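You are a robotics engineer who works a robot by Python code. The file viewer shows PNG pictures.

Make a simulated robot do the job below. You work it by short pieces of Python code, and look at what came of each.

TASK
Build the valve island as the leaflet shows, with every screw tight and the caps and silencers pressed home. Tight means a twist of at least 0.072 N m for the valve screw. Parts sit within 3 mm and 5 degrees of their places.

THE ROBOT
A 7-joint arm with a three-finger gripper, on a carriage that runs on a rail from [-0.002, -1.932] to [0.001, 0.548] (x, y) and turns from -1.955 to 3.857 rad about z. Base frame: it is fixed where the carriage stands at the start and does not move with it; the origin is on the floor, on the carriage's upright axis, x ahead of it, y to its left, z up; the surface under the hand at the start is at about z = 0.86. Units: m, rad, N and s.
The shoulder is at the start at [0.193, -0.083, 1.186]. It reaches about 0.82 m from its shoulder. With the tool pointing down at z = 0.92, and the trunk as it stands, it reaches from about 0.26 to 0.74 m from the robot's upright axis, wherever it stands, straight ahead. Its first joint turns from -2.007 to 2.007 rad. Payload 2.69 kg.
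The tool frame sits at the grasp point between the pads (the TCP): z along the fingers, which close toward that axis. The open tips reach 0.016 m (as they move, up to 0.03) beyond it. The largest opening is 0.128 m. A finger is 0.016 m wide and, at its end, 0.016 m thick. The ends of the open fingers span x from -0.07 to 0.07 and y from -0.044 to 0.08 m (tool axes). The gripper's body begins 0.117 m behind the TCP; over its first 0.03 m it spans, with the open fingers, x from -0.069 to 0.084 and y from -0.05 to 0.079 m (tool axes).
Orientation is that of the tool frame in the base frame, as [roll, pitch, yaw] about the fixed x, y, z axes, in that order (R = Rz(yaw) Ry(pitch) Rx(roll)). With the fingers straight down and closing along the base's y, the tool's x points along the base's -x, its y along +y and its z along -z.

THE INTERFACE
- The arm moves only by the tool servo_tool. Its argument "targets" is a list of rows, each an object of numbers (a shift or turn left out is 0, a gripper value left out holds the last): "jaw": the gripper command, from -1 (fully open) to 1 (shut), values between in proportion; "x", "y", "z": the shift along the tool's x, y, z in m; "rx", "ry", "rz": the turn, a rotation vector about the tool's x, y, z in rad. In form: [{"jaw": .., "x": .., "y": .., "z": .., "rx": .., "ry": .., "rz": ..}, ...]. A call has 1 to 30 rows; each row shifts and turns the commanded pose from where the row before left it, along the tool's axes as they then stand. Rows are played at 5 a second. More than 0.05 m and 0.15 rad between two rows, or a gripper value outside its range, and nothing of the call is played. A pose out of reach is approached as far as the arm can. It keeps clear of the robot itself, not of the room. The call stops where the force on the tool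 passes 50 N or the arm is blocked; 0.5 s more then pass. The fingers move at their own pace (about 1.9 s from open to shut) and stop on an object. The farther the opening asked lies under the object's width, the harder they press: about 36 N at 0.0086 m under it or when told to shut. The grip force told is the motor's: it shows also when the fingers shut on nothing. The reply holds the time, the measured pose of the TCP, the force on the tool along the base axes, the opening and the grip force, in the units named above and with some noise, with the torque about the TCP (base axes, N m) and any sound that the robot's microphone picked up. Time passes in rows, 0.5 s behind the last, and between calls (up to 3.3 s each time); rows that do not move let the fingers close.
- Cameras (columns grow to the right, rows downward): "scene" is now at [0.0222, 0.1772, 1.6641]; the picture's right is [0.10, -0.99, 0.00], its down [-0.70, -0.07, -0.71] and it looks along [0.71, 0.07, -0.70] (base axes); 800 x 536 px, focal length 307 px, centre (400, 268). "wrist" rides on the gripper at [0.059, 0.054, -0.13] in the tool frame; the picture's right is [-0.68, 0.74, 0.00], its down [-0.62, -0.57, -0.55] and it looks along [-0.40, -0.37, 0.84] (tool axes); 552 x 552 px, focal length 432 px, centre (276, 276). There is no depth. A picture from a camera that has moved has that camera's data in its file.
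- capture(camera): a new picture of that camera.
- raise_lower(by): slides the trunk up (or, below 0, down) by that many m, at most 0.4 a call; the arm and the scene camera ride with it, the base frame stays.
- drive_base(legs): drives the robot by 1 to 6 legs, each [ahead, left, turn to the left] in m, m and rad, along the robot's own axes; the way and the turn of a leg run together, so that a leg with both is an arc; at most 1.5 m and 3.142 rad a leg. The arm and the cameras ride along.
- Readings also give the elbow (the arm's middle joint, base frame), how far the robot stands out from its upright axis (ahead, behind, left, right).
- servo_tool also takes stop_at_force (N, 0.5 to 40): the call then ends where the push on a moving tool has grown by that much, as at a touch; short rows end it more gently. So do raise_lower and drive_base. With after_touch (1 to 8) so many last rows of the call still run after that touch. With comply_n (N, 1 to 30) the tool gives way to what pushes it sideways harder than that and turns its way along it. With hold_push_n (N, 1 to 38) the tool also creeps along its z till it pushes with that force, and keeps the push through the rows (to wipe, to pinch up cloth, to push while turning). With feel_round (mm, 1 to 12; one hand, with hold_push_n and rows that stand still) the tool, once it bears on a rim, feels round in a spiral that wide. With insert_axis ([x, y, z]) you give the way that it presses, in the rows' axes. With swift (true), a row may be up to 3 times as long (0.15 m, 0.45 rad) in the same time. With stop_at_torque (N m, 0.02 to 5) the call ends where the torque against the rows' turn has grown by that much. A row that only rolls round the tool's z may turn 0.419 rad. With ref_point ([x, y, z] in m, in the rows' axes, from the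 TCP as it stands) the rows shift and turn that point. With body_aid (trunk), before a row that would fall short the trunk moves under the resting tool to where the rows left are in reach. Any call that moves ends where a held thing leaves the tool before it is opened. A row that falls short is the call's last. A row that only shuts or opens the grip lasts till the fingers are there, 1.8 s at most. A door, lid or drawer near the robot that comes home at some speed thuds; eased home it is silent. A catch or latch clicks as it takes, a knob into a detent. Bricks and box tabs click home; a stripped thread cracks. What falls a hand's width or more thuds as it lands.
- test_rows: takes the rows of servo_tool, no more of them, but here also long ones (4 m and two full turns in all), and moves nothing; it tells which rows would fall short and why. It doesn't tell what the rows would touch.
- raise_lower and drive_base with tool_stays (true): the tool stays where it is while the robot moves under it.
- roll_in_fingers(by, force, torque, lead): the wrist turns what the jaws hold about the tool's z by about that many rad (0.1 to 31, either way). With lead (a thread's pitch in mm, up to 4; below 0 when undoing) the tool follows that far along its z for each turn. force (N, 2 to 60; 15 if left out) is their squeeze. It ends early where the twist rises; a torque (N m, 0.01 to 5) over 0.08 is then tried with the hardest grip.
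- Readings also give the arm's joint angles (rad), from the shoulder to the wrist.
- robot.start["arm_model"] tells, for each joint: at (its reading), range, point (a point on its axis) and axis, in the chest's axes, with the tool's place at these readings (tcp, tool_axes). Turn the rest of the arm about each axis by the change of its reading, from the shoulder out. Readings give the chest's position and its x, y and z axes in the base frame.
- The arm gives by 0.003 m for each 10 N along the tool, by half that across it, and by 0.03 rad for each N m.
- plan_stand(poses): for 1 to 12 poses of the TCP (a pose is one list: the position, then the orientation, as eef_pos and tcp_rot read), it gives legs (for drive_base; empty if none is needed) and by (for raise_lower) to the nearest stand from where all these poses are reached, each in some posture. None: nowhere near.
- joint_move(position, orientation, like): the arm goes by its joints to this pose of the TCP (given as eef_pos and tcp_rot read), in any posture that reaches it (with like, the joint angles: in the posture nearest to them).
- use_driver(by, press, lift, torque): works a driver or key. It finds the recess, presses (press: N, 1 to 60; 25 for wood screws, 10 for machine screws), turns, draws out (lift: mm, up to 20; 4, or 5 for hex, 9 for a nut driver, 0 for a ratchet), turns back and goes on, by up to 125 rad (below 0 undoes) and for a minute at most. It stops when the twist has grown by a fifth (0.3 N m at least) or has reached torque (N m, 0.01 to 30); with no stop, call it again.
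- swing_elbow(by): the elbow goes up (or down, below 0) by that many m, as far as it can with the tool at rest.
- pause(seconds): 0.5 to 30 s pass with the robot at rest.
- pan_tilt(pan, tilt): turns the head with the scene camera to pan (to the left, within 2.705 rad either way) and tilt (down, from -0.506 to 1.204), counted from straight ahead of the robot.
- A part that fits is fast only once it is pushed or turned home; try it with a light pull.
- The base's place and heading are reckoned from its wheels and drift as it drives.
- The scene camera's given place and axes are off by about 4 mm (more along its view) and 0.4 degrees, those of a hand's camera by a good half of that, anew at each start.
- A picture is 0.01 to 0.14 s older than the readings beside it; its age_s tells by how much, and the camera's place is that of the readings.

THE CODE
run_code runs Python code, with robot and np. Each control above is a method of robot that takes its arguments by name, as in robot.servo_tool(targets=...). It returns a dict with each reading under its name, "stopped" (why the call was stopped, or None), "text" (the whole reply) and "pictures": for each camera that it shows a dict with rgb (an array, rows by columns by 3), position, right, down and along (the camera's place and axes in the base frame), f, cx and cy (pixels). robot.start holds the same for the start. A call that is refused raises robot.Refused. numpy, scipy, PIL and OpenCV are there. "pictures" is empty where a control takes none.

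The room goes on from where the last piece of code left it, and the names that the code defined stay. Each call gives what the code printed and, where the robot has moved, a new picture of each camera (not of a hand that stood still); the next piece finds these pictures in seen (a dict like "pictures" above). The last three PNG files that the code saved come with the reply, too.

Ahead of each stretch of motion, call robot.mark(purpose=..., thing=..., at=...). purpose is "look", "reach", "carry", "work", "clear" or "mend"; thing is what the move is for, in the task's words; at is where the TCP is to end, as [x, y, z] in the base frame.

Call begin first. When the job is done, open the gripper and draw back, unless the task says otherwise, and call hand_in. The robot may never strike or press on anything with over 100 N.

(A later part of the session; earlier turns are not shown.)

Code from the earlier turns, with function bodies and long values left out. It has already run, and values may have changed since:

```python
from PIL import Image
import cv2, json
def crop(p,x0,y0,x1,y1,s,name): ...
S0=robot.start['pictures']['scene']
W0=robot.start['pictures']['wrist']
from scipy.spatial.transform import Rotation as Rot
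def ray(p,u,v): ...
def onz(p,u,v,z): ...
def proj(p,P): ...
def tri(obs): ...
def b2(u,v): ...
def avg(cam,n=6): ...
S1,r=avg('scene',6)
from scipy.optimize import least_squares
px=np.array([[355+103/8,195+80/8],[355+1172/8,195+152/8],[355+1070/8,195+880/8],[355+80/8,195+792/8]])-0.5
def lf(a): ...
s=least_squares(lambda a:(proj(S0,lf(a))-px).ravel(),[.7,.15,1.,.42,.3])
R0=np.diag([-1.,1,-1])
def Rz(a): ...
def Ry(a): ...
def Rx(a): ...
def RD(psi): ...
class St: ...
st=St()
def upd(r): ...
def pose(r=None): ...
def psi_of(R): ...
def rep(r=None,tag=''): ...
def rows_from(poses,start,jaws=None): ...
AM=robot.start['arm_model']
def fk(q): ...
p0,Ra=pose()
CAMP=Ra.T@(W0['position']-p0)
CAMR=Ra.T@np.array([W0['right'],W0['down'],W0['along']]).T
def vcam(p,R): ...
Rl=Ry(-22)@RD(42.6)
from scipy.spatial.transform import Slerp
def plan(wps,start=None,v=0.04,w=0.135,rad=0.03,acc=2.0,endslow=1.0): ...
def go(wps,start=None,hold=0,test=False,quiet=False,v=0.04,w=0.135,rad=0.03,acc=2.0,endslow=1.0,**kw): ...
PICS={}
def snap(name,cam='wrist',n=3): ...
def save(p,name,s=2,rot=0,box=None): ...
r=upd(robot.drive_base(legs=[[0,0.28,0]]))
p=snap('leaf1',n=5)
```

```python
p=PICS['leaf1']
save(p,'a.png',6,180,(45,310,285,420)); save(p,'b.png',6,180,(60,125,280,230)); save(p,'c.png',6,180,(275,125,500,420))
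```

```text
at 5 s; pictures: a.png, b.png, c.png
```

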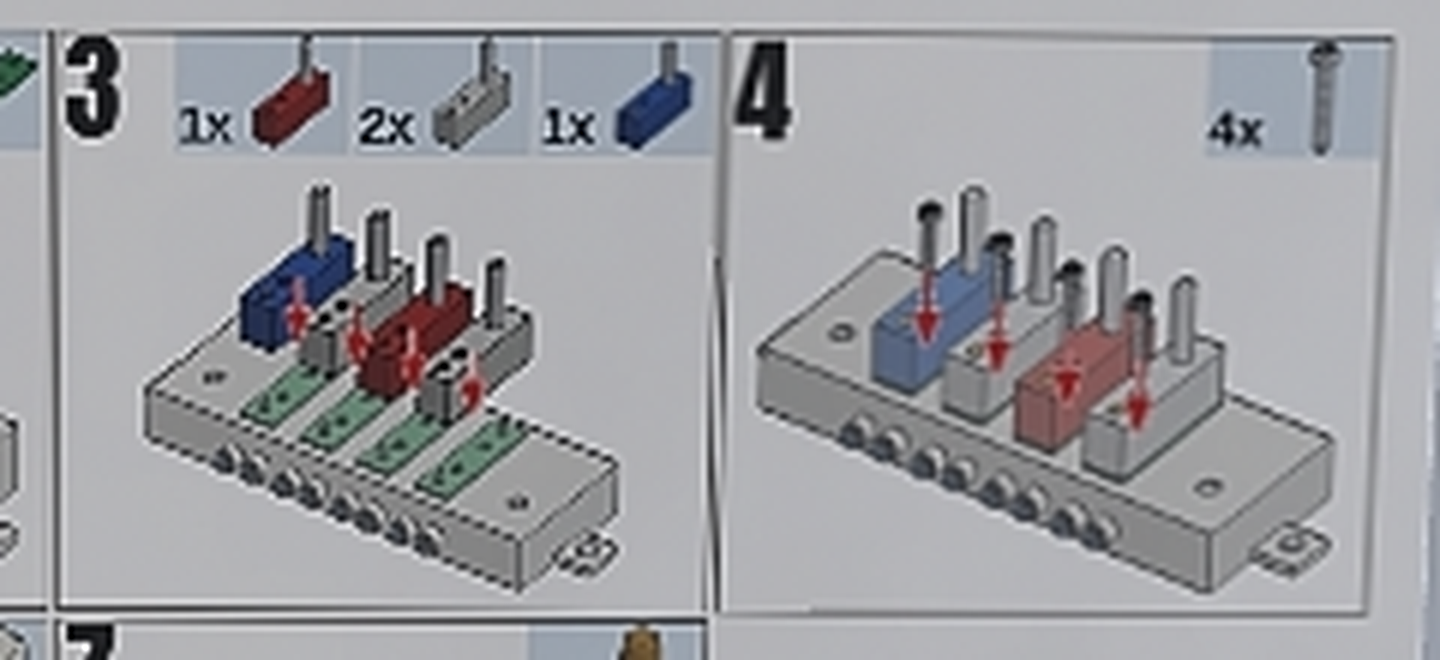

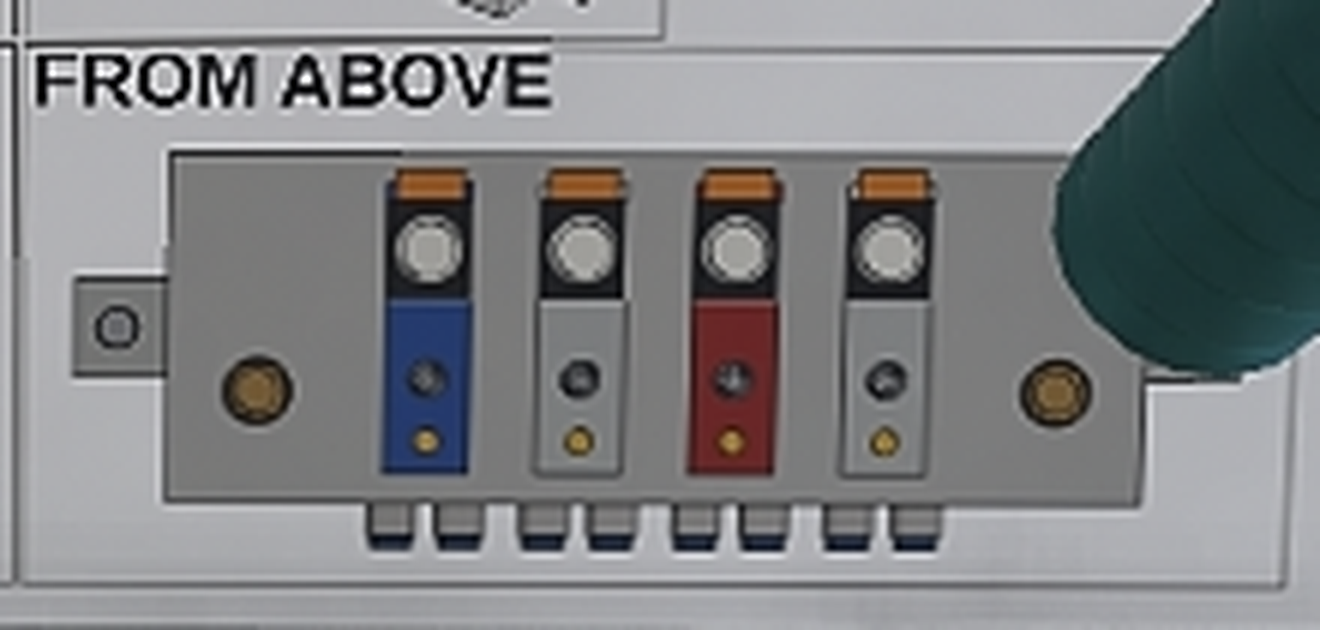

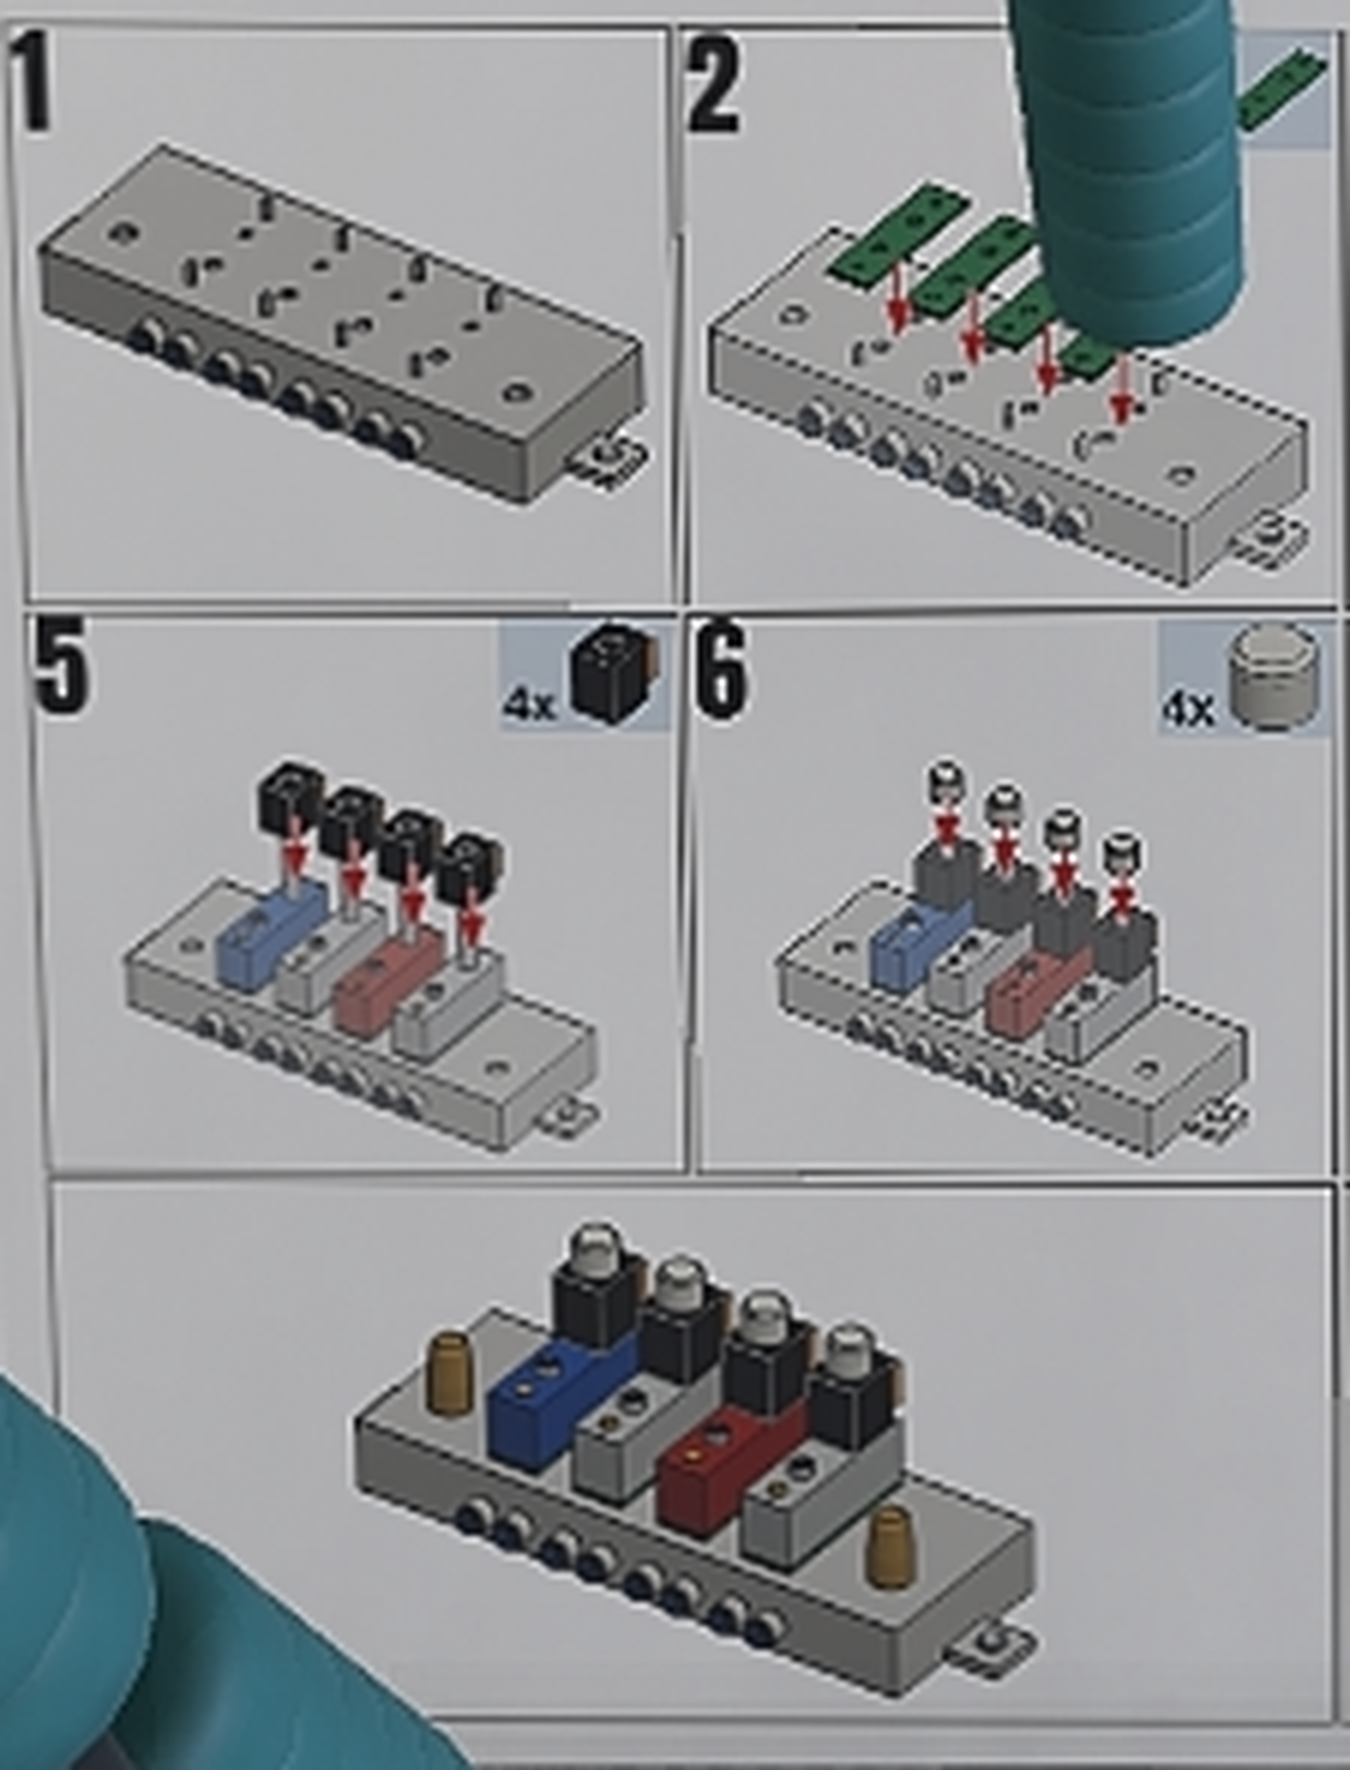

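```python
from scipy import ndimage as ndi
from PIL import ImageDraw
PICS['w0']=dict(W0,tcp=pose(robot.start),w=.128); PICS['s0']=S1
def blob(p,u,v,r=7,dark=True,ch=None):
    """sub-pixel centre of a dark/bright spot; pixel-centre coordinates (+0.5 convention handled outside)"""
    a=p['rgb'].astype(float); g=a.mean(2) if ch is None else a@np.array(ch,float)
    for it in range(3):
        x0,y0=int(round(u))-r,int(round(v))-r
        x0=max(x0,0);y0=max(y0,0)
        w=g[y0:y0+2*r+1,x0:x0+2*r+1]; yy,xx=np.mgrid[y0:y0+w.shape[0],x0:x0+w.shape[1]]
        d=np.hypot(xx-u,yy-v); bg=np.median(w[(d>r-1.5)&(d<r+.5)])
        e=(bg-w) if dark else (w-bg); e=e*(d<r); pk=np.percentile(e[d<r],97)
        m=np.clip((e/pk-0.25)/0.35,0,1); lab,n=ndi.label(m>0); 
        if n==0: return None
        sz=ndi.sum(m*np.exp(-d**2/(r*r)),lab,range(1,n+1)); k=lab==(np.argmax(sz)+1)
        m=m*k; inner=ndi.binary_fill_holes(m>0.99); m=np.maximum(m,inner)
        u,v=(m*xx).sum()/m.sum(),(m*yy).sum()/m.sum()
    return u+.5,v+.5,2*np.sqrt(m.sum()/np.pi)
def ortho(p,xr,yr,z,res=0.00025,name=None,grid=0.01,marks=()):
    """top view: up = +x, left = +y"""
    xs=np.arange(xr[1],xr[0],-res); ys=np.arange(yr[1],yr[0],-res)
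    X,Y=np.meshgrid(xs,ys,indexing='ij'); uv=proj(p,np.stack([X,Y,np.full_like(X,z)],-1))-0.5
    im=cv2.remap(p['rgb'],uv[...,0].astype(np.float32),uv[...,1].astype(np.float32),cv2.INTER_CUBIC)
    I=Image.fromarray(im); D=ImageDraw.Draw(I,'RGBA')
    if grid:
        for x in np.arange(np.ceil(xr[0]/grid),xr[1]/grid)*grid:
            j=(xr[1]-x)/res; D.line([(0,j),(I.width,j)],fill=(255,255,0,50)); D.text((2,j-10),'%.3f'%x,fill=(255,255,0,255))
        for y in np.arange(np.ceil(yr[0]/grid),yr[1]/grid)*grid:
            i=(yr[1]-y)/res; D.line([(i,0),(i,I.height)],fill=(255,255,0,50)); D.text((i+2,2),'%.3f'%y,fill=(255,255,0,255))
    for m in marks:
        i,j=(yr[1]-m[1])/res,(xr[1]-m[0])/res; rr=(m[2]/res if len(m)>2 else 2); D.ellipse([i-rr,j-rr,i+rr,j+rr],outline=(255,0,0,255))
    if name: I.save(name)
    return I
w1=PICS['w1']; lf1=PICS['leaf1']
def L(u,v): return 552-u/2.5-.5,552-v/2.5-.5
for a,b in [((807/2,201/2),L(780,1366)),((833/2,181/2),L(731,1364)),((877/2,146/2),L(652,1361)),((906/2,124/2),L(602,1359)),((806/2,311/2),L(862,1217)),((835/2,305/2),L(821,1197))]:
    A=blob(w1,*a,5);B=blob(lf1,*b,6); print(np.array(A),np.array(B),tri([(w1,*A[:2]),(lf1,*B[:2])]))
def B2(u,v): return 255+u/4,280+v/4
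for a,b in [((516/2,240/2),B2(874,280)),((616/2,226/2),B2(817,241)),((675/2,171/2),B2(767,237)),((740/2,112/2),B2(718,232)),((809/2,49/2),B2(669,227))]:
    A=blob(w1,*a,7);B=blob(S1,b[0]-.5,b[1]-.5,3); print(np.array(A),np.array(B),tri([(w1,*A[:2]),(S1,*B[:2])]))
ortho(w1,(.42,.72),(-.06,.24),.878,res=.0003,name='a.png',grid=.02)
ortho(PICS['s2'],(.38,.72),(.1,.66),.845,res=.0004,name='b.png',grid=.02)
```

```text
[403.6491 100.7857   4.8069] [239.9014   5.054    6.2525] (array([0.5861, 0.1289, 0.8672]), [0.00087, 0.00087])
[416.9021  90.4029   6.3626] [259.6683   6.0371   7.5812] (array([0.5865, 0.1437, 0.8678]), [0.00087, 0.00087])
[438.7184  73.4509   6.6351] [291.1466   7.3164   8.2006] (array([0.5878, 0.1673, 0.8671]), [0.00095, 0.00095])
[452.7783  62.418    4.93  ] [310.9294   8.2486   6.4318] (array([0.5886, 0.1823, 0.8665]), [0.0009, 0.0009])
[403.1946 155.9993   4.1825] [207.0183  65.2348   5.2615] (array([0.6337, 0.0978, 0.8649]), [0.0009, 0.0009])
[417.4339 152.5544   5.3343] [223.4622  73.122    6.7674] (array([0.6408, 0.1109, 0.8647]), [0.00096, 0.00096])
[257.7542 120.1561   9.6707] [473.6504 350.1372   2.4484] (array([0.4999, 0.0149, 0.8871]), [0.00142, 0.00142])
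[308.1127 112.8758   5.7732] [459.     340.5      1.5958] (array([0.5281, 0.0551, 0.8856]), [0.00134, 0.00134])
[338.0623  85.4148   6.1527] [446.8445 339.1891   1.9223] (array([0.5278, 0.0911, 0.8871]), [0.00082, 0.00082])
[370.0579  56.2817   6.412 ] [434.5    338.       1.5958] (array([0.528 , 0.1272, 0.8871]), [0.00072, 0.00072])
[404.397   24.9004   6.932 ] [422.2756 336.8878   1.812 ] (array([0.5281, 0.1633, 0.8873]), [0.00048, 0.00048])
at 5 s; pictures: a.png, b.png
```

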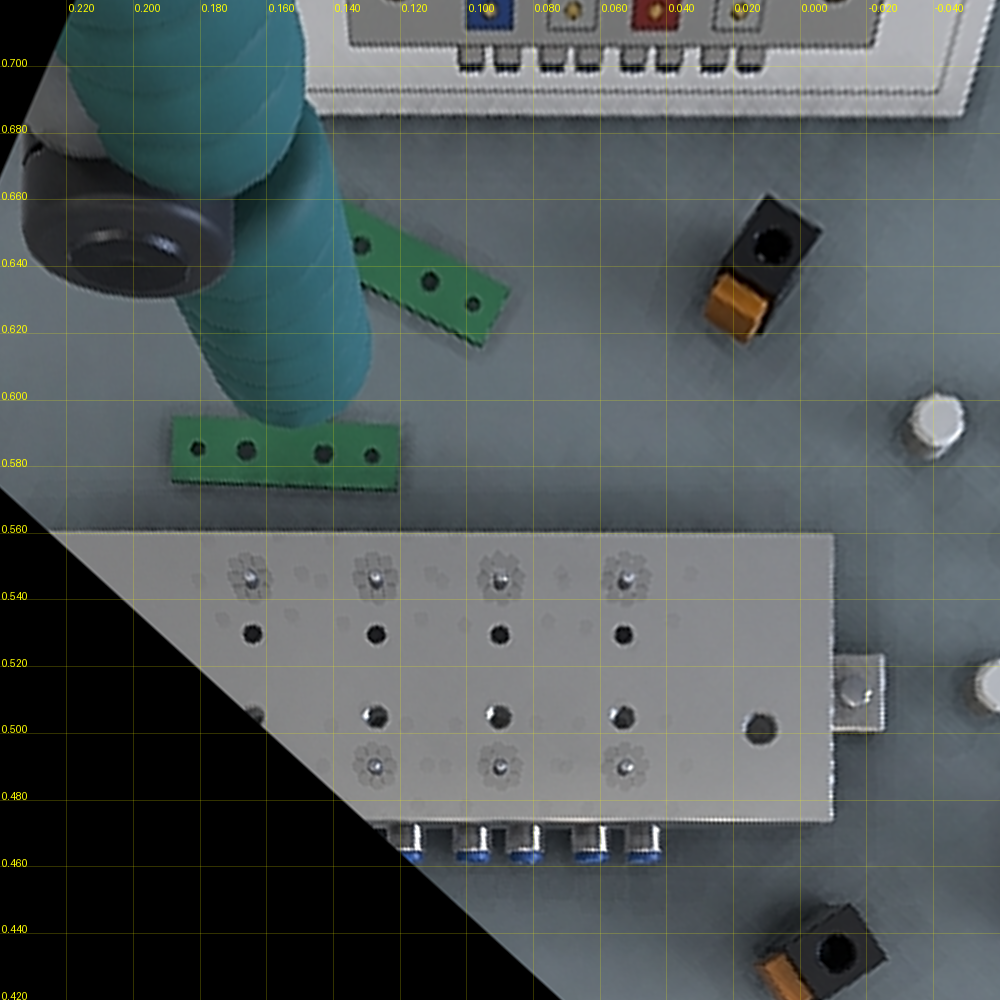

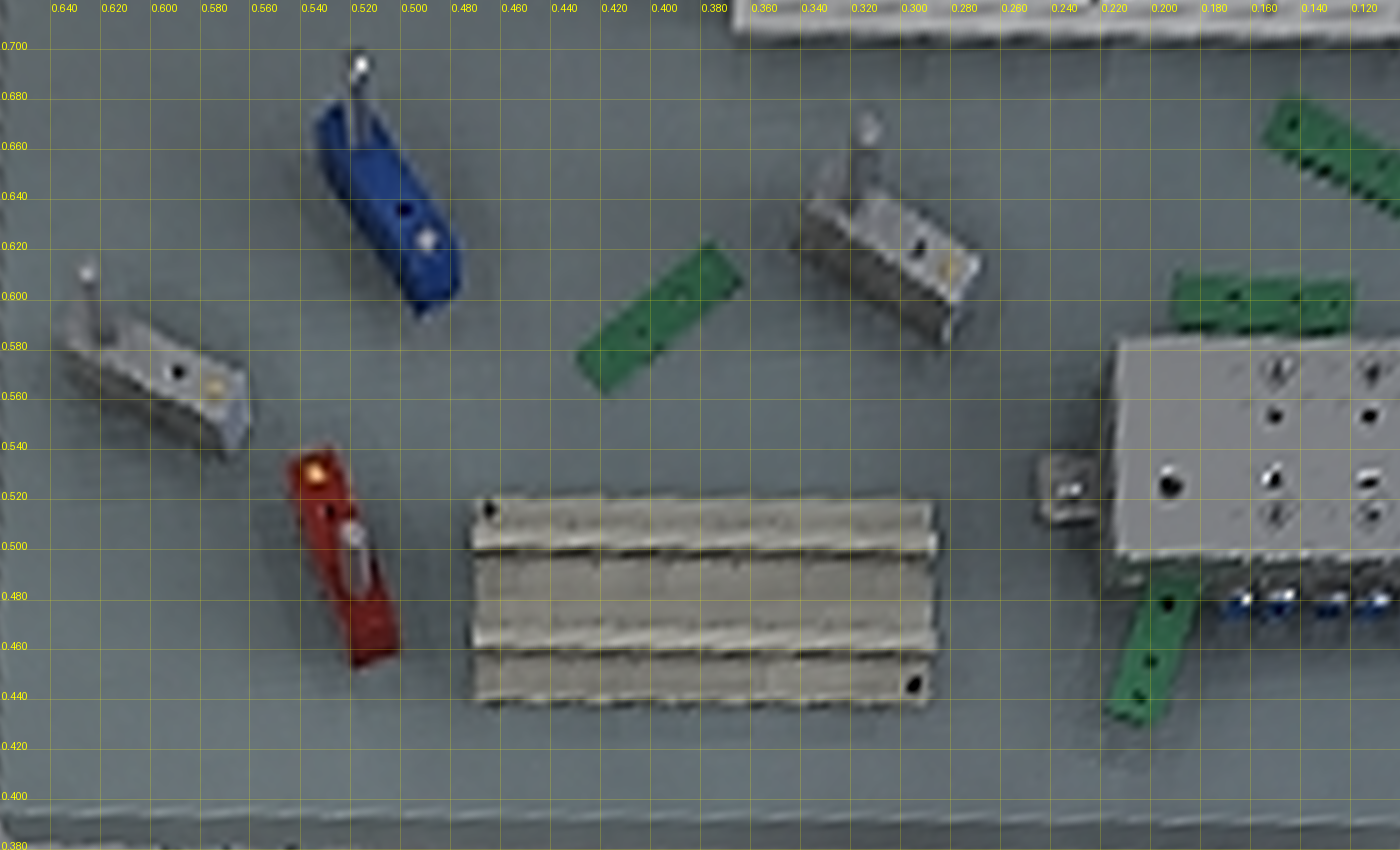

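```python
def jw(w): return float(np.clip(1-w/0.064,-1,1))
for i in range(3):
    c=robot.capture(camera='wrist'); q=c['pictures']['wrist']; print(q['position'],q['along'],q['right'],c['taken'] if 'taken' in c else '')
def avg(cam,n=3):
    ims=[robot.capture(camera=cam)['pictures'][cam] for i in range(n)]
    p=dict(ims[-1]); p['rgb']=np.mean([i['rgb'].astype(float) for i in ims],0).round().astype(np.uint8)
    for k in('position','right','down','along'): p[k]=np.mean([i[k] for i in ims],0)
    return p,None
robot.mark(purpose='reach',thing='gasket',at=[.649,.119,.89])
go([([.649,.119,.95],RD(61.5),jw(.044))],hold=2)
p=snap('g3a'); save(p,'a.png',2.5)
```

```text
[0.436  0.1563 1.218 ] [ 0.8206 -0.0024 -0.5714] [ 0.0017  1.     -0.0016] 
[0.436  0.1563 1.218 ] [ 0.8206 -0.0024 -0.5714] [ 0.0017  1.     -0.0016] 
[0.436  0.1563 1.218 ] [ 0.8206 -0.0024 -0.5714] [ 0.0017  1.     -0.0016] 
 t 6.6 p [0.649  0.1207 0.9501] psi 61.34 z [ 0.0024  0.0055 -1.    ] F [0.6, 0.2, 0.3] T [0.06, 0.0, 0.0] w 0.0445 g 0.0 q [0.433, -0.22, 0.927, 1.323, -0.272, 1.038, -1.564]
at 7 s; pictures: scene, wrist, a.png
```

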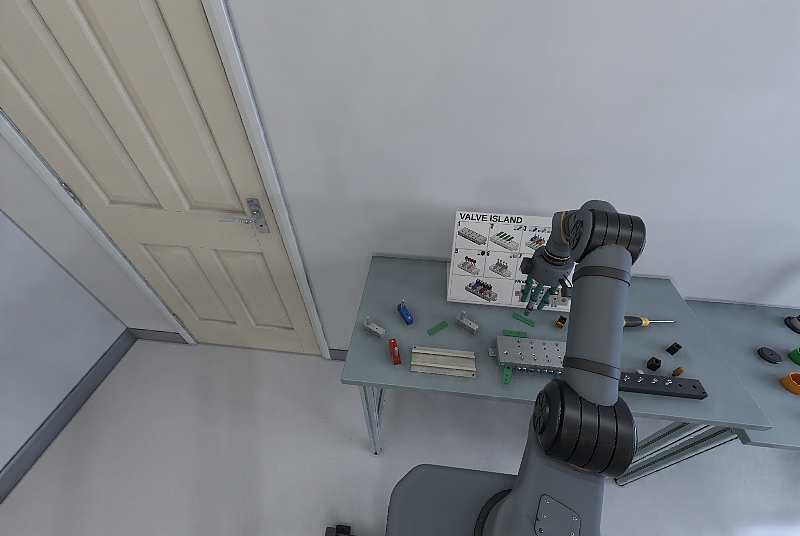

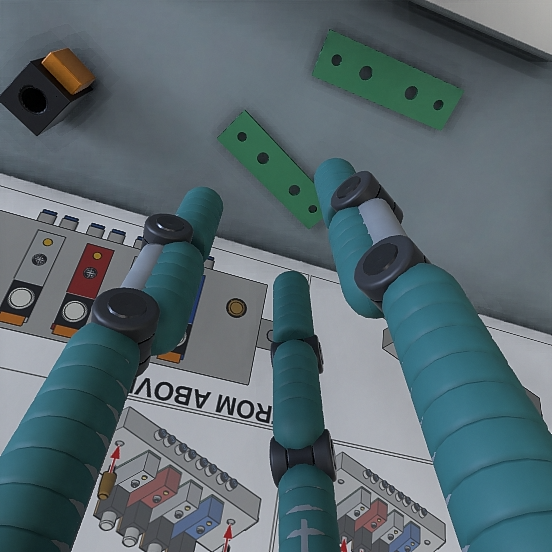

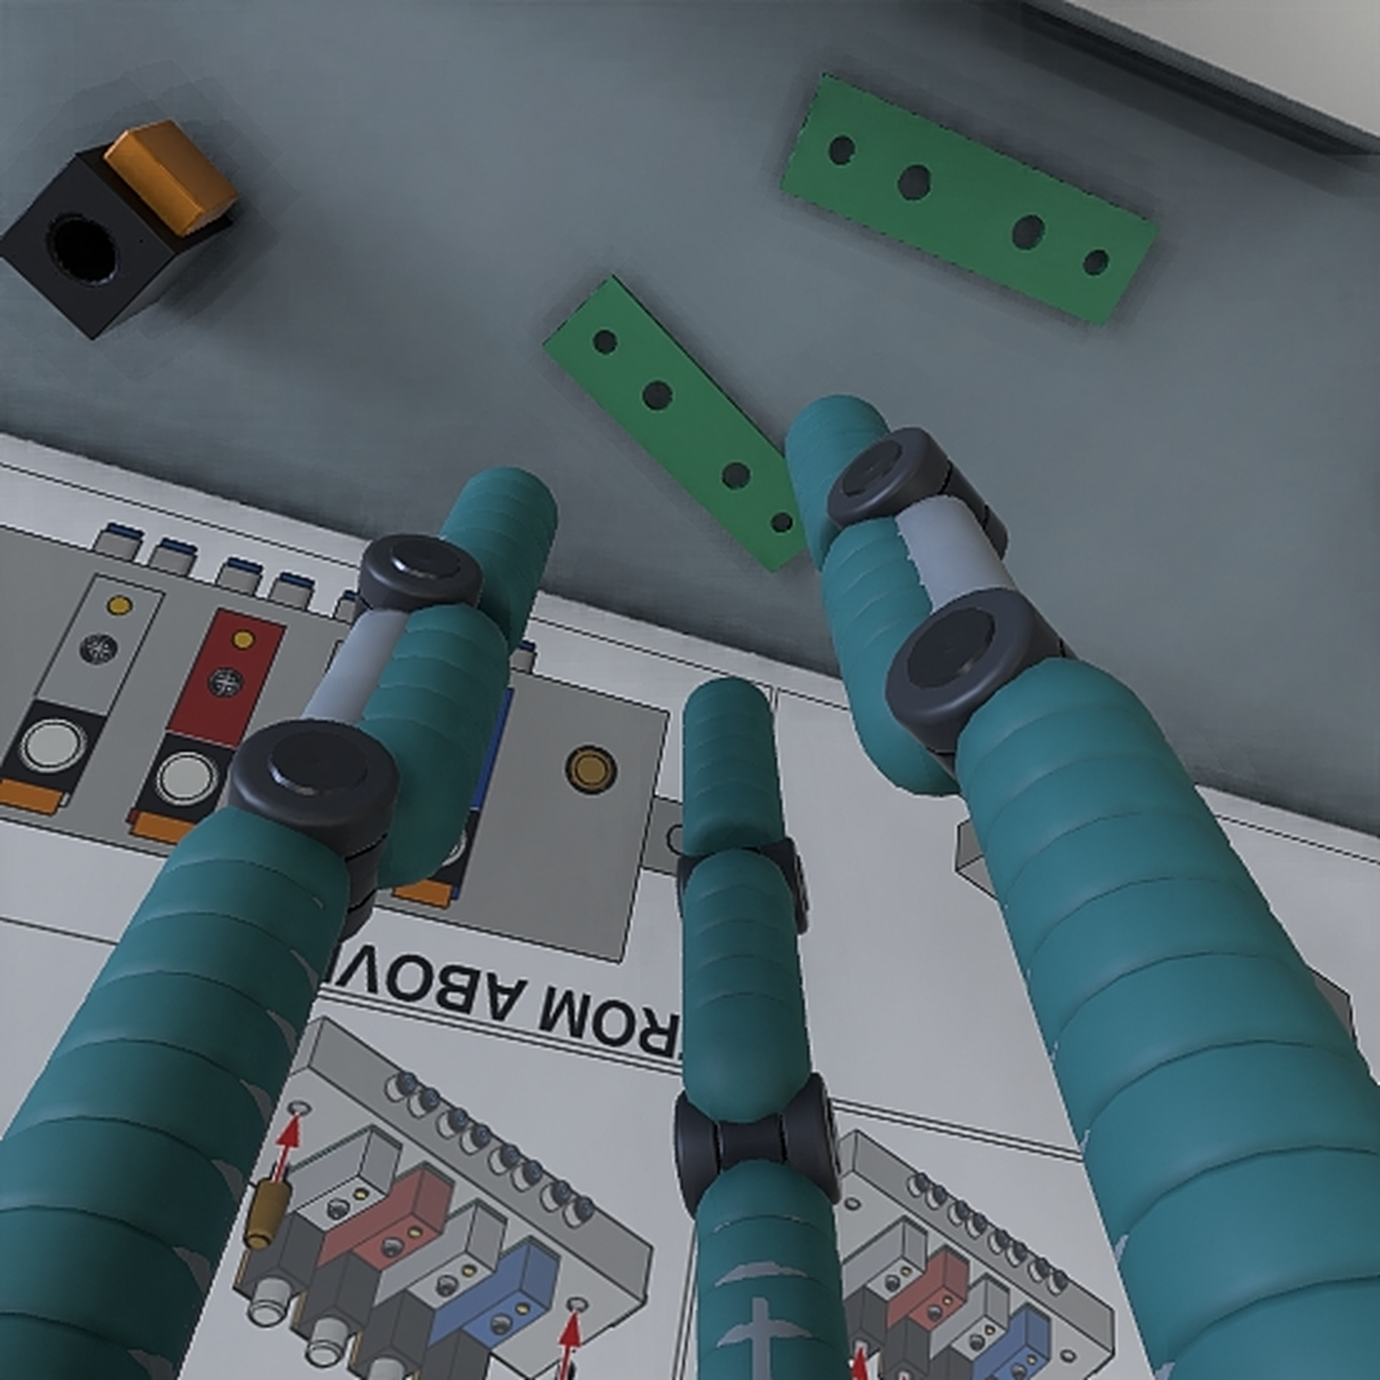

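```python
def camM(p): return np.array([p['right'],p['down'],p['along']]).T
for k in ['w0','w1','leaf1','g3a']:
    p=PICS[k]; t,R=p['tcp']; print(k,R.T@(p['position']-t),(R.T@camM(p)).T.ravel())
print(seen['wrist']['position'],PICS['g3a']['position'])
g3a=PICS['g3a']
def U(u,v,s=2.5): return u/s-.5,v/s-.5
OBS={}
def add(name,k,u,v,r=7,**kw):
    b=blob(PICS[k],u,v,r,**kw); OBS.setdefault(name,{})[k]=b[:2]; return b
G=dict(ch=(-.5,1,-.5))
for n,a,b,c in [('g2_0',(403.1,100.3),(239.4,4.6),U(841,150)),('g2_1',(416.4,90),(259.2,5.5),U(914,182)),('g2_2',(438.2,73),(290.6,6.8),U(1028,232)),('g2_3',(452.3,62),(310.4,7.7),U(1096,262)),
   ('g3_0',(402.7,155.5),(206.5,64.7),U(604,342)),('g3_1',(417,152),(223,72.6),U(657,395)),('g3_2',None,L(757,1166),U(736,475)),('g3_3',None,L(719,1149),U(782,522))]:
    if a: add(n,'w1',*a,5,**G)
    add(n,'leaf1',*b,6,**G); bb=add(n,'g3a',*c,8,**G)
    print(n,np.array(bb),tri([(PICS[k],*uv) for k,uv in OBS[n].items()]))
# finger overlay in tool frame
tc=vcam(np.zeros(3),np.eye(3))
def fing(p,w,zt,name,s=2.5,rad=.008,cam=None):
    cam=cam or tc
    I=Image.fromarray(p['rgb']).resize((int(552*s),)*2,Image.LANCZOS); D=ImageDraw.Draw(I)
    for a in (90,210,330):
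        c=(w/2+rad)*np.array([np.cos(np.radians(a)),np.sin(np.radians(a))])
        for z in (zt,zt-.01,zt-.02):
            t=np.linspace(0,2*np.pi,40); P=np.stack([c[0]+rad*np.cos(t),c[1]+rad*np.sin(t),np.full(40,z)],1)
            D.line([tuple(x) for x in proj(cam,P)*s],fill=(255,0,0))
    I.save(name)
fing(g3a,.0445,.028,'a.png'); fing(PICS['w1'],.128,.016,'b.png')
```

```text
w0 [ 0.0578  0.0538 -0.1292] [-0.676   0.7368  0.0011 -0.6163 -0.5645 -0.5492 -0.4041 -0.3719  0.8357]
w1 [ 0.0602  0.0546 -0.1317] [-0.6783  0.7347 -0.0002 -0.6146 -0.5676 -0.5477 -0.4025 -0.3714  0.8367]
leaf1 [ 0.0605  0.0536 -0.1311] [-0.6762  0.7367  0.0006 -0.616  -0.5649 -0.549  -0.404  -0.3717  0.8358]
g3a [ 0.0603  0.0538 -0.1303] [-0.676   0.7369 -0.0003 -0.6159 -0.5652 -0.5488 -0.4046 -0.3708  0.8359]
[0.5726 0.0929 1.0801] [0.5726 0.0929 1.0801]
g2_0 [336.5447  59.9743  10.5652] (array([0.5883, 0.1288, 0.8612]), [0.00095, 0.001, 0.00028])
g2_1 [365.8616  72.914   12.8706] (array([0.589 , 0.1439, 0.8609]), [0.00102, 0.00103, 0.00025])
g2_2 [410.9568  92.742   12.4082] (array([0.59  , 0.1679, 0.8609]), [0.00097, 0.00104, 0.0002])
g2_3 [438.1705 104.7897   9.5692] (array([0.5906, 0.1829, 0.861 ]), [0.00098, 0.00102, 0.00017])
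g3_0 [242.1186 136.5965   9.3283] (array([0.6351, 0.0976, 0.862 ]), [0.00089, 0.00104, 0.00032])
g3_1 [263.04   158.07    11.4652] (array([0.6423, 0.1109, 0.8617]), [0.00091, 0.00102, 0.00027])
g3_2 [294.3957 190.0426  10.726 ] (array([0.6534, 0.1317, 0.8613]), [0.00057, 0.00057])
g3_3 [312.7756 208.8398   8.1589] (array([0.6602, 0.145 , 0.8618]), [0.00059, 0.00059])
at 7 s; pictures: a.png, b.png
```

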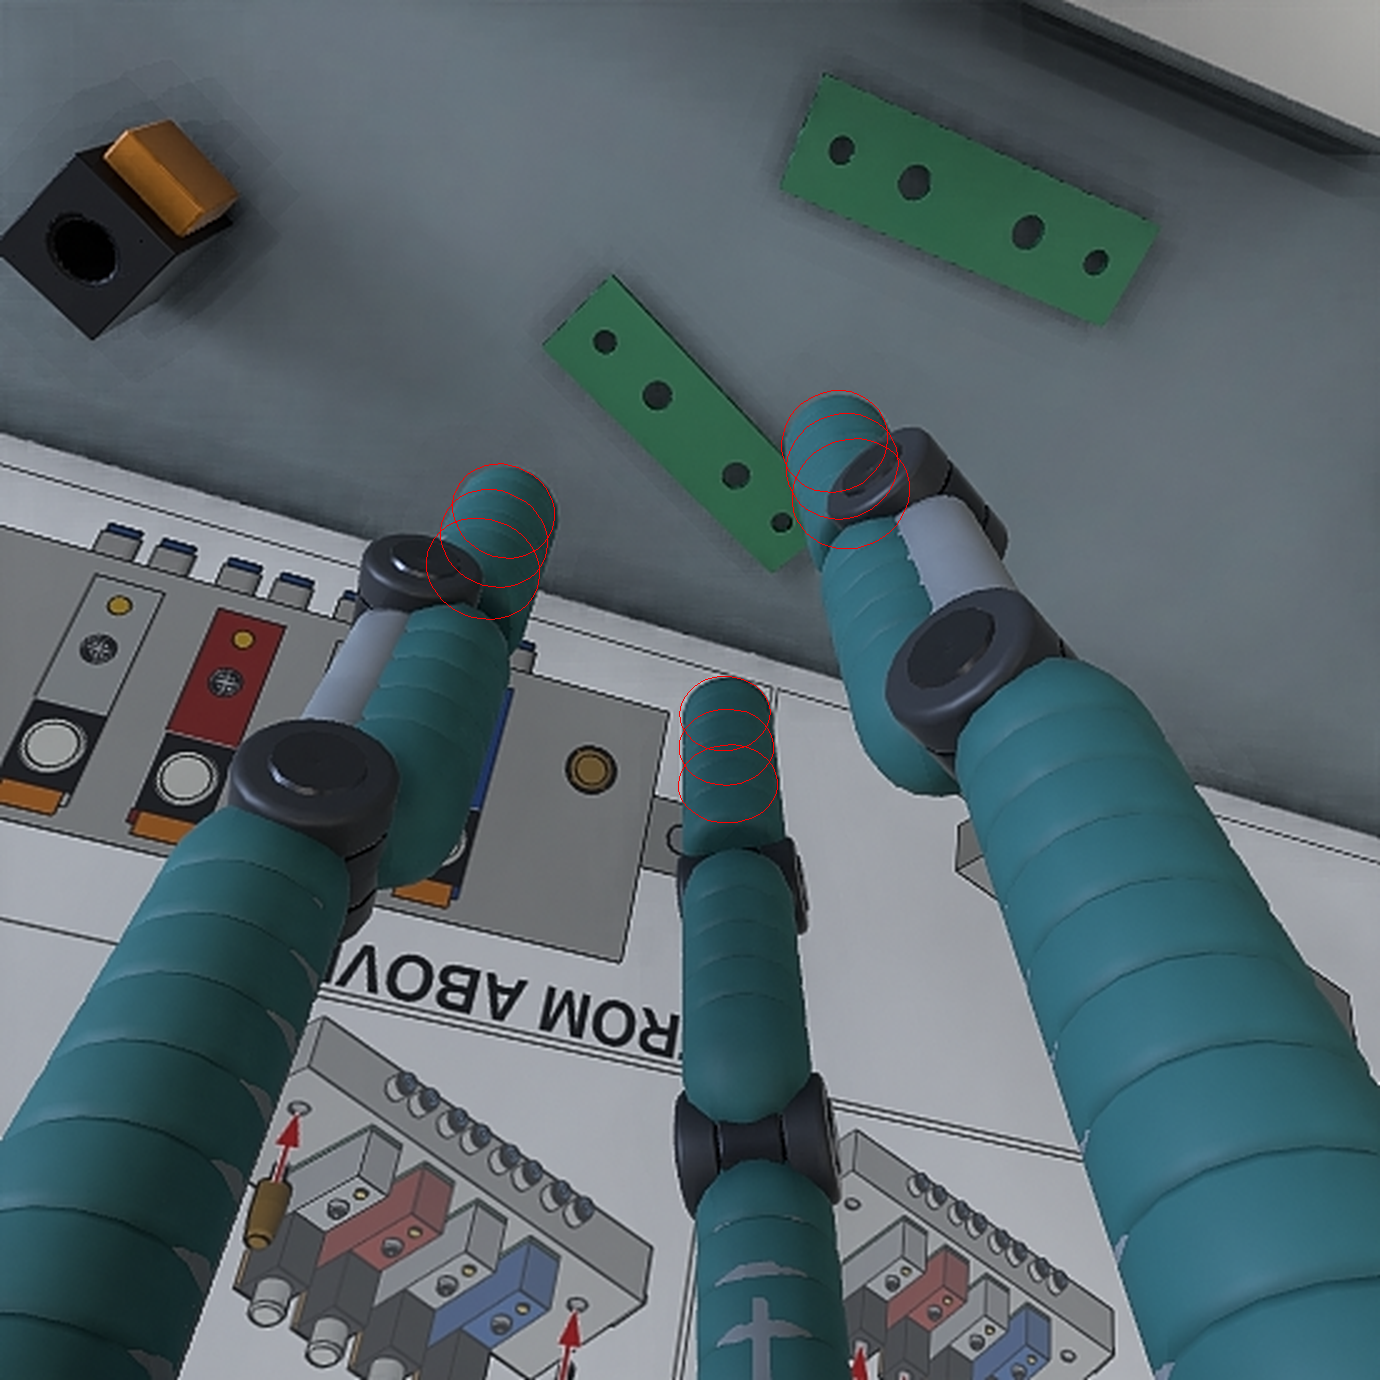

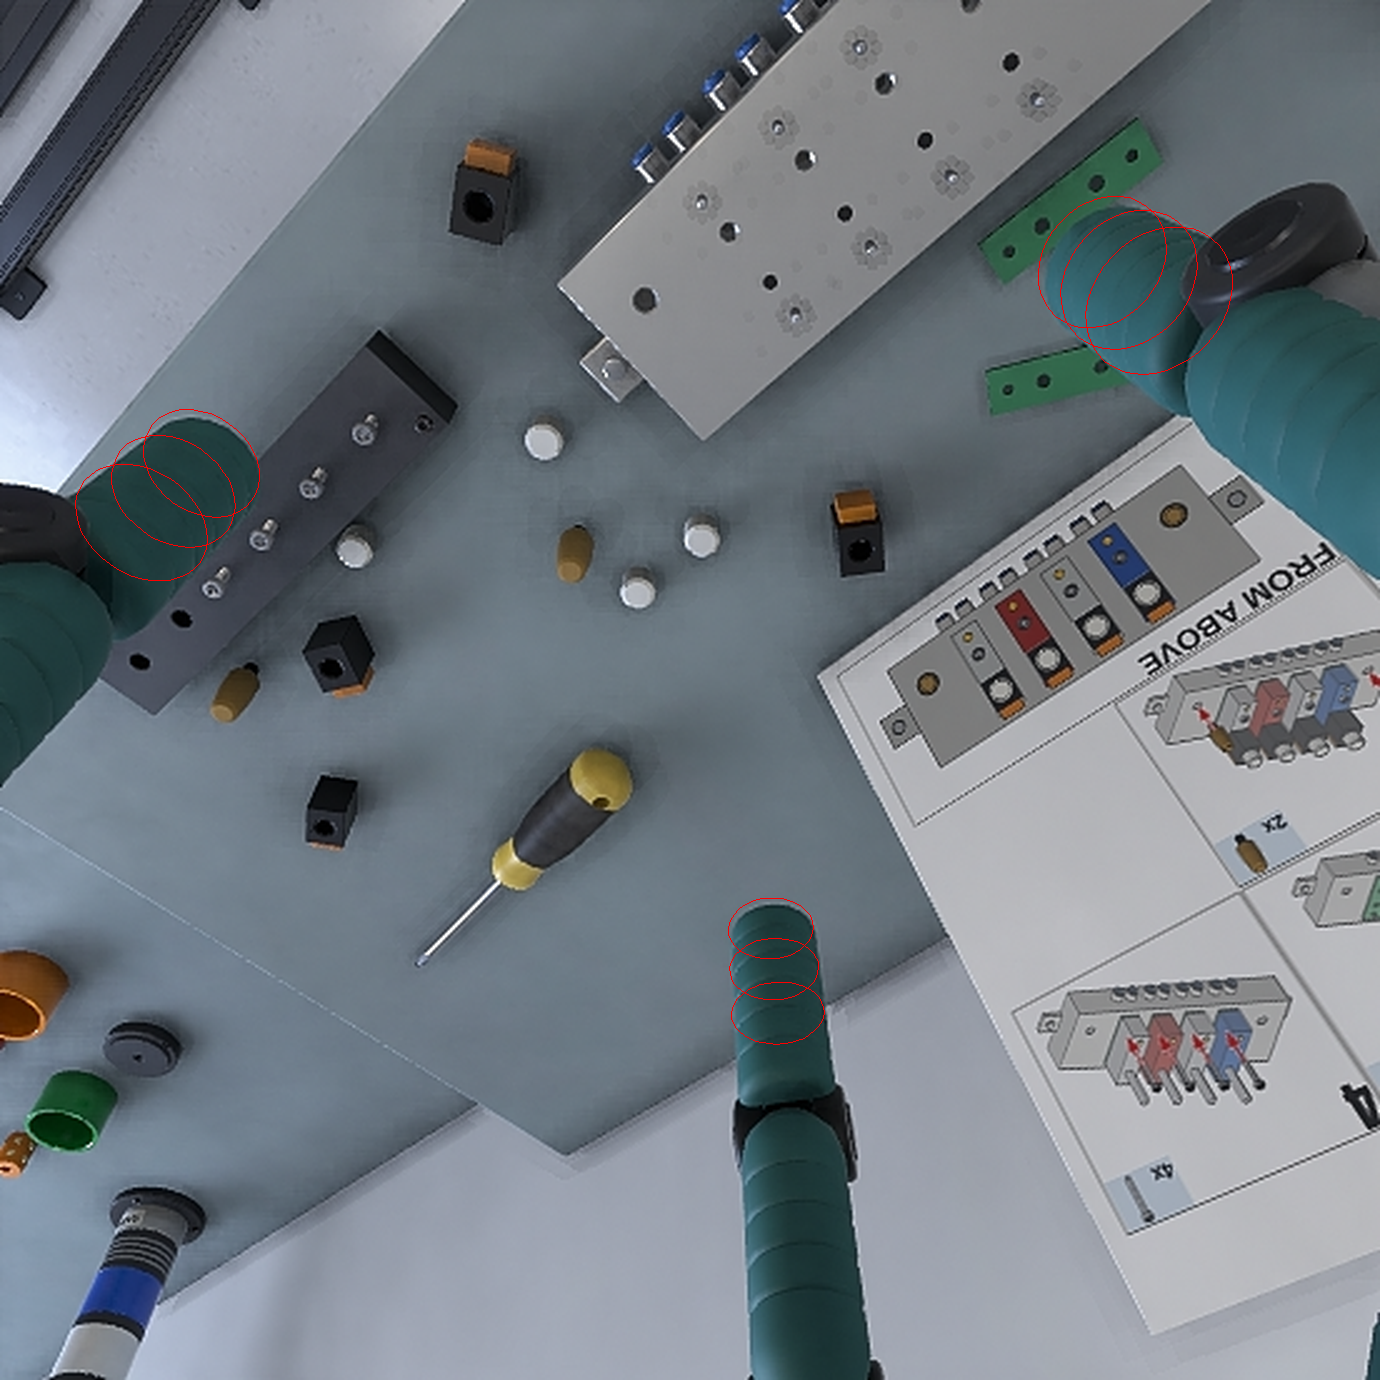

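```python
print(st.r['pictures'].keys(), [ (k,v['position']) for k,v in st.r['pictures'].items()])
a_=np.radians(42.57); tl=np.radians(33.27)
NP_=np.array([.0589,.0541,-.1300])
rt=np.array([-np.sin(a_),np.cos(a_),0]); al=np.array([-np.cos(a_)*np.sin(tl),-np.sin(a_)*np.sin(tl),np.cos(tl)]); NR_=np.array([rt,np.cross(al,rt),al]).T
print(NR_.T.ravel())
def tcp_of(p):
    q=p.get('raw',p); M=Rot.from_matrix(camM(q)).as_matrix(); R=M@NR_.T; return np.array(q['position'])-R@NP_,R
CAL=np.zeros(6)
def toolcam(c=None):
    c=CAL if c is None else c
    M=Rot.from_rotvec(c[3:6]).as_matrix()@NR_; return dict(position=NP_+c[:3],right=M[:,0],down=M[:,1],along=M[:,2],f=432.,cx=276.,cy=276.)
def cal(p,c=None):
    t,R=tcp_of(p); k=toolcam(c); q=dict(p); q['raw']=p.get('raw',p)
    q['position']=t+R@k['position']
    for n in('right','down','along'): q[n]=R@k[n]
    return q
def teal(p):
    a=p['rgb'].astype(float)+4; return (np.minimum(a[...,1],a[...,2])-a[...,0])/a.mean(2)
def sample(img,uv): return ndi.map_coordinates(img,[uv[...,1]-.5,uv[...,0]-.5],order=1,mode='nearest')
def finger_edges(p,w,zt):
    T=teal(p); k=toolcam(np.zeros(6)); out=[]; A=p['rgb'].astype(float)
    for fi,a in enumerate((90,210,330)):
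        c=(w/2+.008)*np.array([np.cos(np.radians(a)),np.sin(np.radians(a))]); d=c-k['position'][:2]; D=np.linalg.norm(d); d/=D; n=np.array([-d[1],d[0]])
        for sgn in(-1,1):
            s_=.008/D; e=sgn*n*np.sqrt(1-s_*s_)-d*s_
            for z in np.arange(zt-.024,zt-.005,.001):
                P=np.array([*(c+.008*e),z]); u0=proj(k,P); tdir=proj(k,P+[0,0,.001])-u0; tdir/=np.linalg.norm(tdir); nn=np.array([-tdir[1],tdir[0]])
                if nn@(u0-proj(k,np.array([*c,z])))<0: nn=-nn
                ss=np.arange(-7,7.01,.1); uv=u0+ss[:,None]*nn; pr=sample(T,uv)
                if pr[:10].mean()<.45 or pr[-10:].mean()>.3: continue
                Rr=sample(A[...,0],uv); 
                if Rr[-10:].mean()<70: continue
                g=np.gradient(ndi.gaussian_filter1d(Rr,5)); j=np.argmax(g)
                if j<12 or j>len(ss)-12: continue
                jj=np.arange(j-10,j+11); wt=np.clip(g[jj]-0.5*g[j],0,None); s0=(ss[jj]*wt).sum()/wt.sum()
                out.append((fi,sgn,w,z-zt,*(u0+s0*nn)))
    return out
FE=finger_edges(g3a,.044,.028)+finger_edges(PICS['w1'],.128,.016)+finger_edges(lf1,.128,.016)
FE=np.array(FE); print(len(FE),[(int(f),int(s),w,int(((FE[:,0]==f)&(FE[:,1]==s)&(FE[:,2]==w)).sum())) for w in(.044,.128) for f in range(3) for s in(-1,1)])
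def fres(c,rad,tap,dw,FE):
    k=toolcam(c); d=k['along']+np.outer((FE[:,4]-276)/432,k['right'])+np.outer((FE[:,5]-276)/432,k['down']); d=d[:,:2]/np.linalg.norm(d[:,:2],axis=1)[:,None]
    a=np.radians(90+120*FE[:,0]); rr=FE[:,2]/2+.008+np.where(FE[:,2]>.1,dw[1],dw[0]); C=np.stack([rr*np.cos(a),rr*np.sin(a)],1)-k['position'][:2]
    return np.abs(d[:,0]*C[:,1]-d[:,1]*C[:,0])-(rad+tap*(FE[:,3]+.015))
def F(x):
    return np.concatenate([fres(x[:6],x[6],x[7],x[8:10],FE)/.00015,x[:3]/.0015,x[3:6]/.003,x[8:10]/.001])
s=least_squares(F,[0,0,0,0,0,0,.008,0,0,0],loss='soft_l1',x_scale=.001); print(s.x*1000,np.std(s.fun[:len(FE)])*.15, np.sqrt(np.diag(np.linalg.inv(s.jac.T@s.jac)))*1000)
for k in ['w0','w1','leaf1','g3a']: print(k,tcp_of(PICS[k])[0],tcp_of(PICS[k])[1][:,2],psi_of(tcp_of(PICS[k])[1]))
```

```text
dict_keys([]) []
[-0.6765  0.7365  0.     -0.6157 -0.5656 -0.5486 -0.404  -0.3711  0.8361]
225 [(0, -1, 0.044, 0), (0, 1, 0.044, 0), (1, -1, 0.044, 19), (1, 1, 0.044, 19), (2, -1, 0.044, 14), (2, 1, 0.044, 10), (0, -1, 0.128, 22), (0, 1, 0.128, 21), (1, -1, 0.128, 35), (1, 1, 0.128, 30), (2, -1, 0.128, 17), (2, 1, 0.128, 38)]
[-6.2619 -5.1475  0.     -8.4953 14.728  -0.202   7.3205  2.9837 -1.683  -4.9268] 0.3395808503957296 [3.6586 3.4117 1.5    3.2892 3.4802 0.8308 0.5122 2.2523 1.9822 4.6873]
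w0 [ 0.4948 -0.238   1.1895] [ 0.0008 -0.0009 -1.    ] 0.0037698064440890165
w1 [0.4946 0.0423 1.1906] [-0.0006  0.0003 -1.    ] 0.17711323200493673
leaf1 [0.5587 0.1559 1.1272] [ 0.3727 -0.0022 -0.928 ] 42.48969261020762
g3a [0.6486 0.1195 0.9504] [ 0.0026  0.0059 -1.    ] 61.37826934836474
at 7 s; pictures: none, as the robot has not moved
```

```python
def now():
    q=robot.capture(camera='wrist')['pictures']['wrist']; st.now=tcp_of(q); return st.now
def rep2(tag=''):
    p,R=now(); r=st.r
    print(tag,'t',r['clock'],'P',p,'psi %.2f'%psi_of(R),'z',R[:2,2],'F',r['wrist_force'],'w',r['gripper_width'],'g',r['grasp_force'],'q7',r['joint angles'][6],'STOP: '+str(r['stopped']) if r['stopped'] else '')
def mv(wps,tag='',**kw):
    r=go(wps,start=now(),quiet=True,**kw); rep2(tag); return r
def down(d,f=3.,step=.003,tag='touch',**kw):
    n=int(np.ceil(d/step)); R=now()[1]; v=R.T@np.array([0,0,-d/n])
    r=upd(robot.servo_tool(targets=[dict(x=float(v[0]),y=float(v[1]),z=float(v[2]))]*n,stop_at_force=f,**kw)); rep2(tag); return r
def grip(w,n=1,hold=1,tag='grip'):
    st.jaw=jw(w); r=upd(robot.servo_tool(targets=[dict(jaw=st.jaw)]*n+[dict(x=0.)]*hold)); rep2(tag); return r
Rg=RD(62.1); c=np.array([.6477,.1213,0])-.006*Rg[:,1]
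mv([([c[0],c[1],.897],Rg)],endslow=1.5)
p=snap('g3b')
r=down(.012,2.5,.002); print(r['text'])
p=snap('g3c'); save(p,'a.png',5,0,(150,120,400,360))
```

```text
t 8.0 P [0.6532 0.1179 0.8961] psi 62.36 z [-0.0006 -0.0025] F [-0.4, -0.3, -0.3] w 0.0445 g 0.0 q7 -1.536 
touch t 9.4 P [0.6528 0.1182 0.8911] psi 62.43 z [ 0.0025 -0.0041] F [-0.1, 0.8, -0.5] w 0.0445 g 0.2 q7 -1.532 STOP: stopped in row 5: the force on the tool changed by as much as was asked; the commanded pose now lies on the row's line, as far along as the tool got
clock: 9.4
eef_pos: [0.6528, 0.1191, 0.8899]
tcp_rot: [-3.14, -0.003, -2.054]
wrist_force: [-0.1, 0.8, -0.5]
torque: [0.0, -0.03, 0.03]
gripper_width: 0.0445
grasp_force: 0.2
joint angles: [0.424, -0.213, 1.077, 1.283, -0.244, 0.909, -1.532]
elbow: [0.4678, 0.1592, 1.3126]
joints allow a turn about the tool's z of: [4.887, -1.396]
trunk travel left (down, up): [-0.823, 0.167]
robot x, y, heading: [-0.0002, 0.2772, 0.006]
stands out: [0.719, 0.219, 0.48, 2.421]
chest position: [-0.0009, 0.2791, 1.2055]
chest axes: [[1.0, 0.0032, 0.0002], [-0.0032, 1.0, 0.0], [-0.0002, 0.0, 1.0]]
head pan, tilt: [0.103, 0.777]
stopped in row 5: the force on the tool changed by as much as was asked; the commanded pose now lies on the row's line, as far along as the tool got
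at 9 s; pictures: scene, wrist, a.png
```

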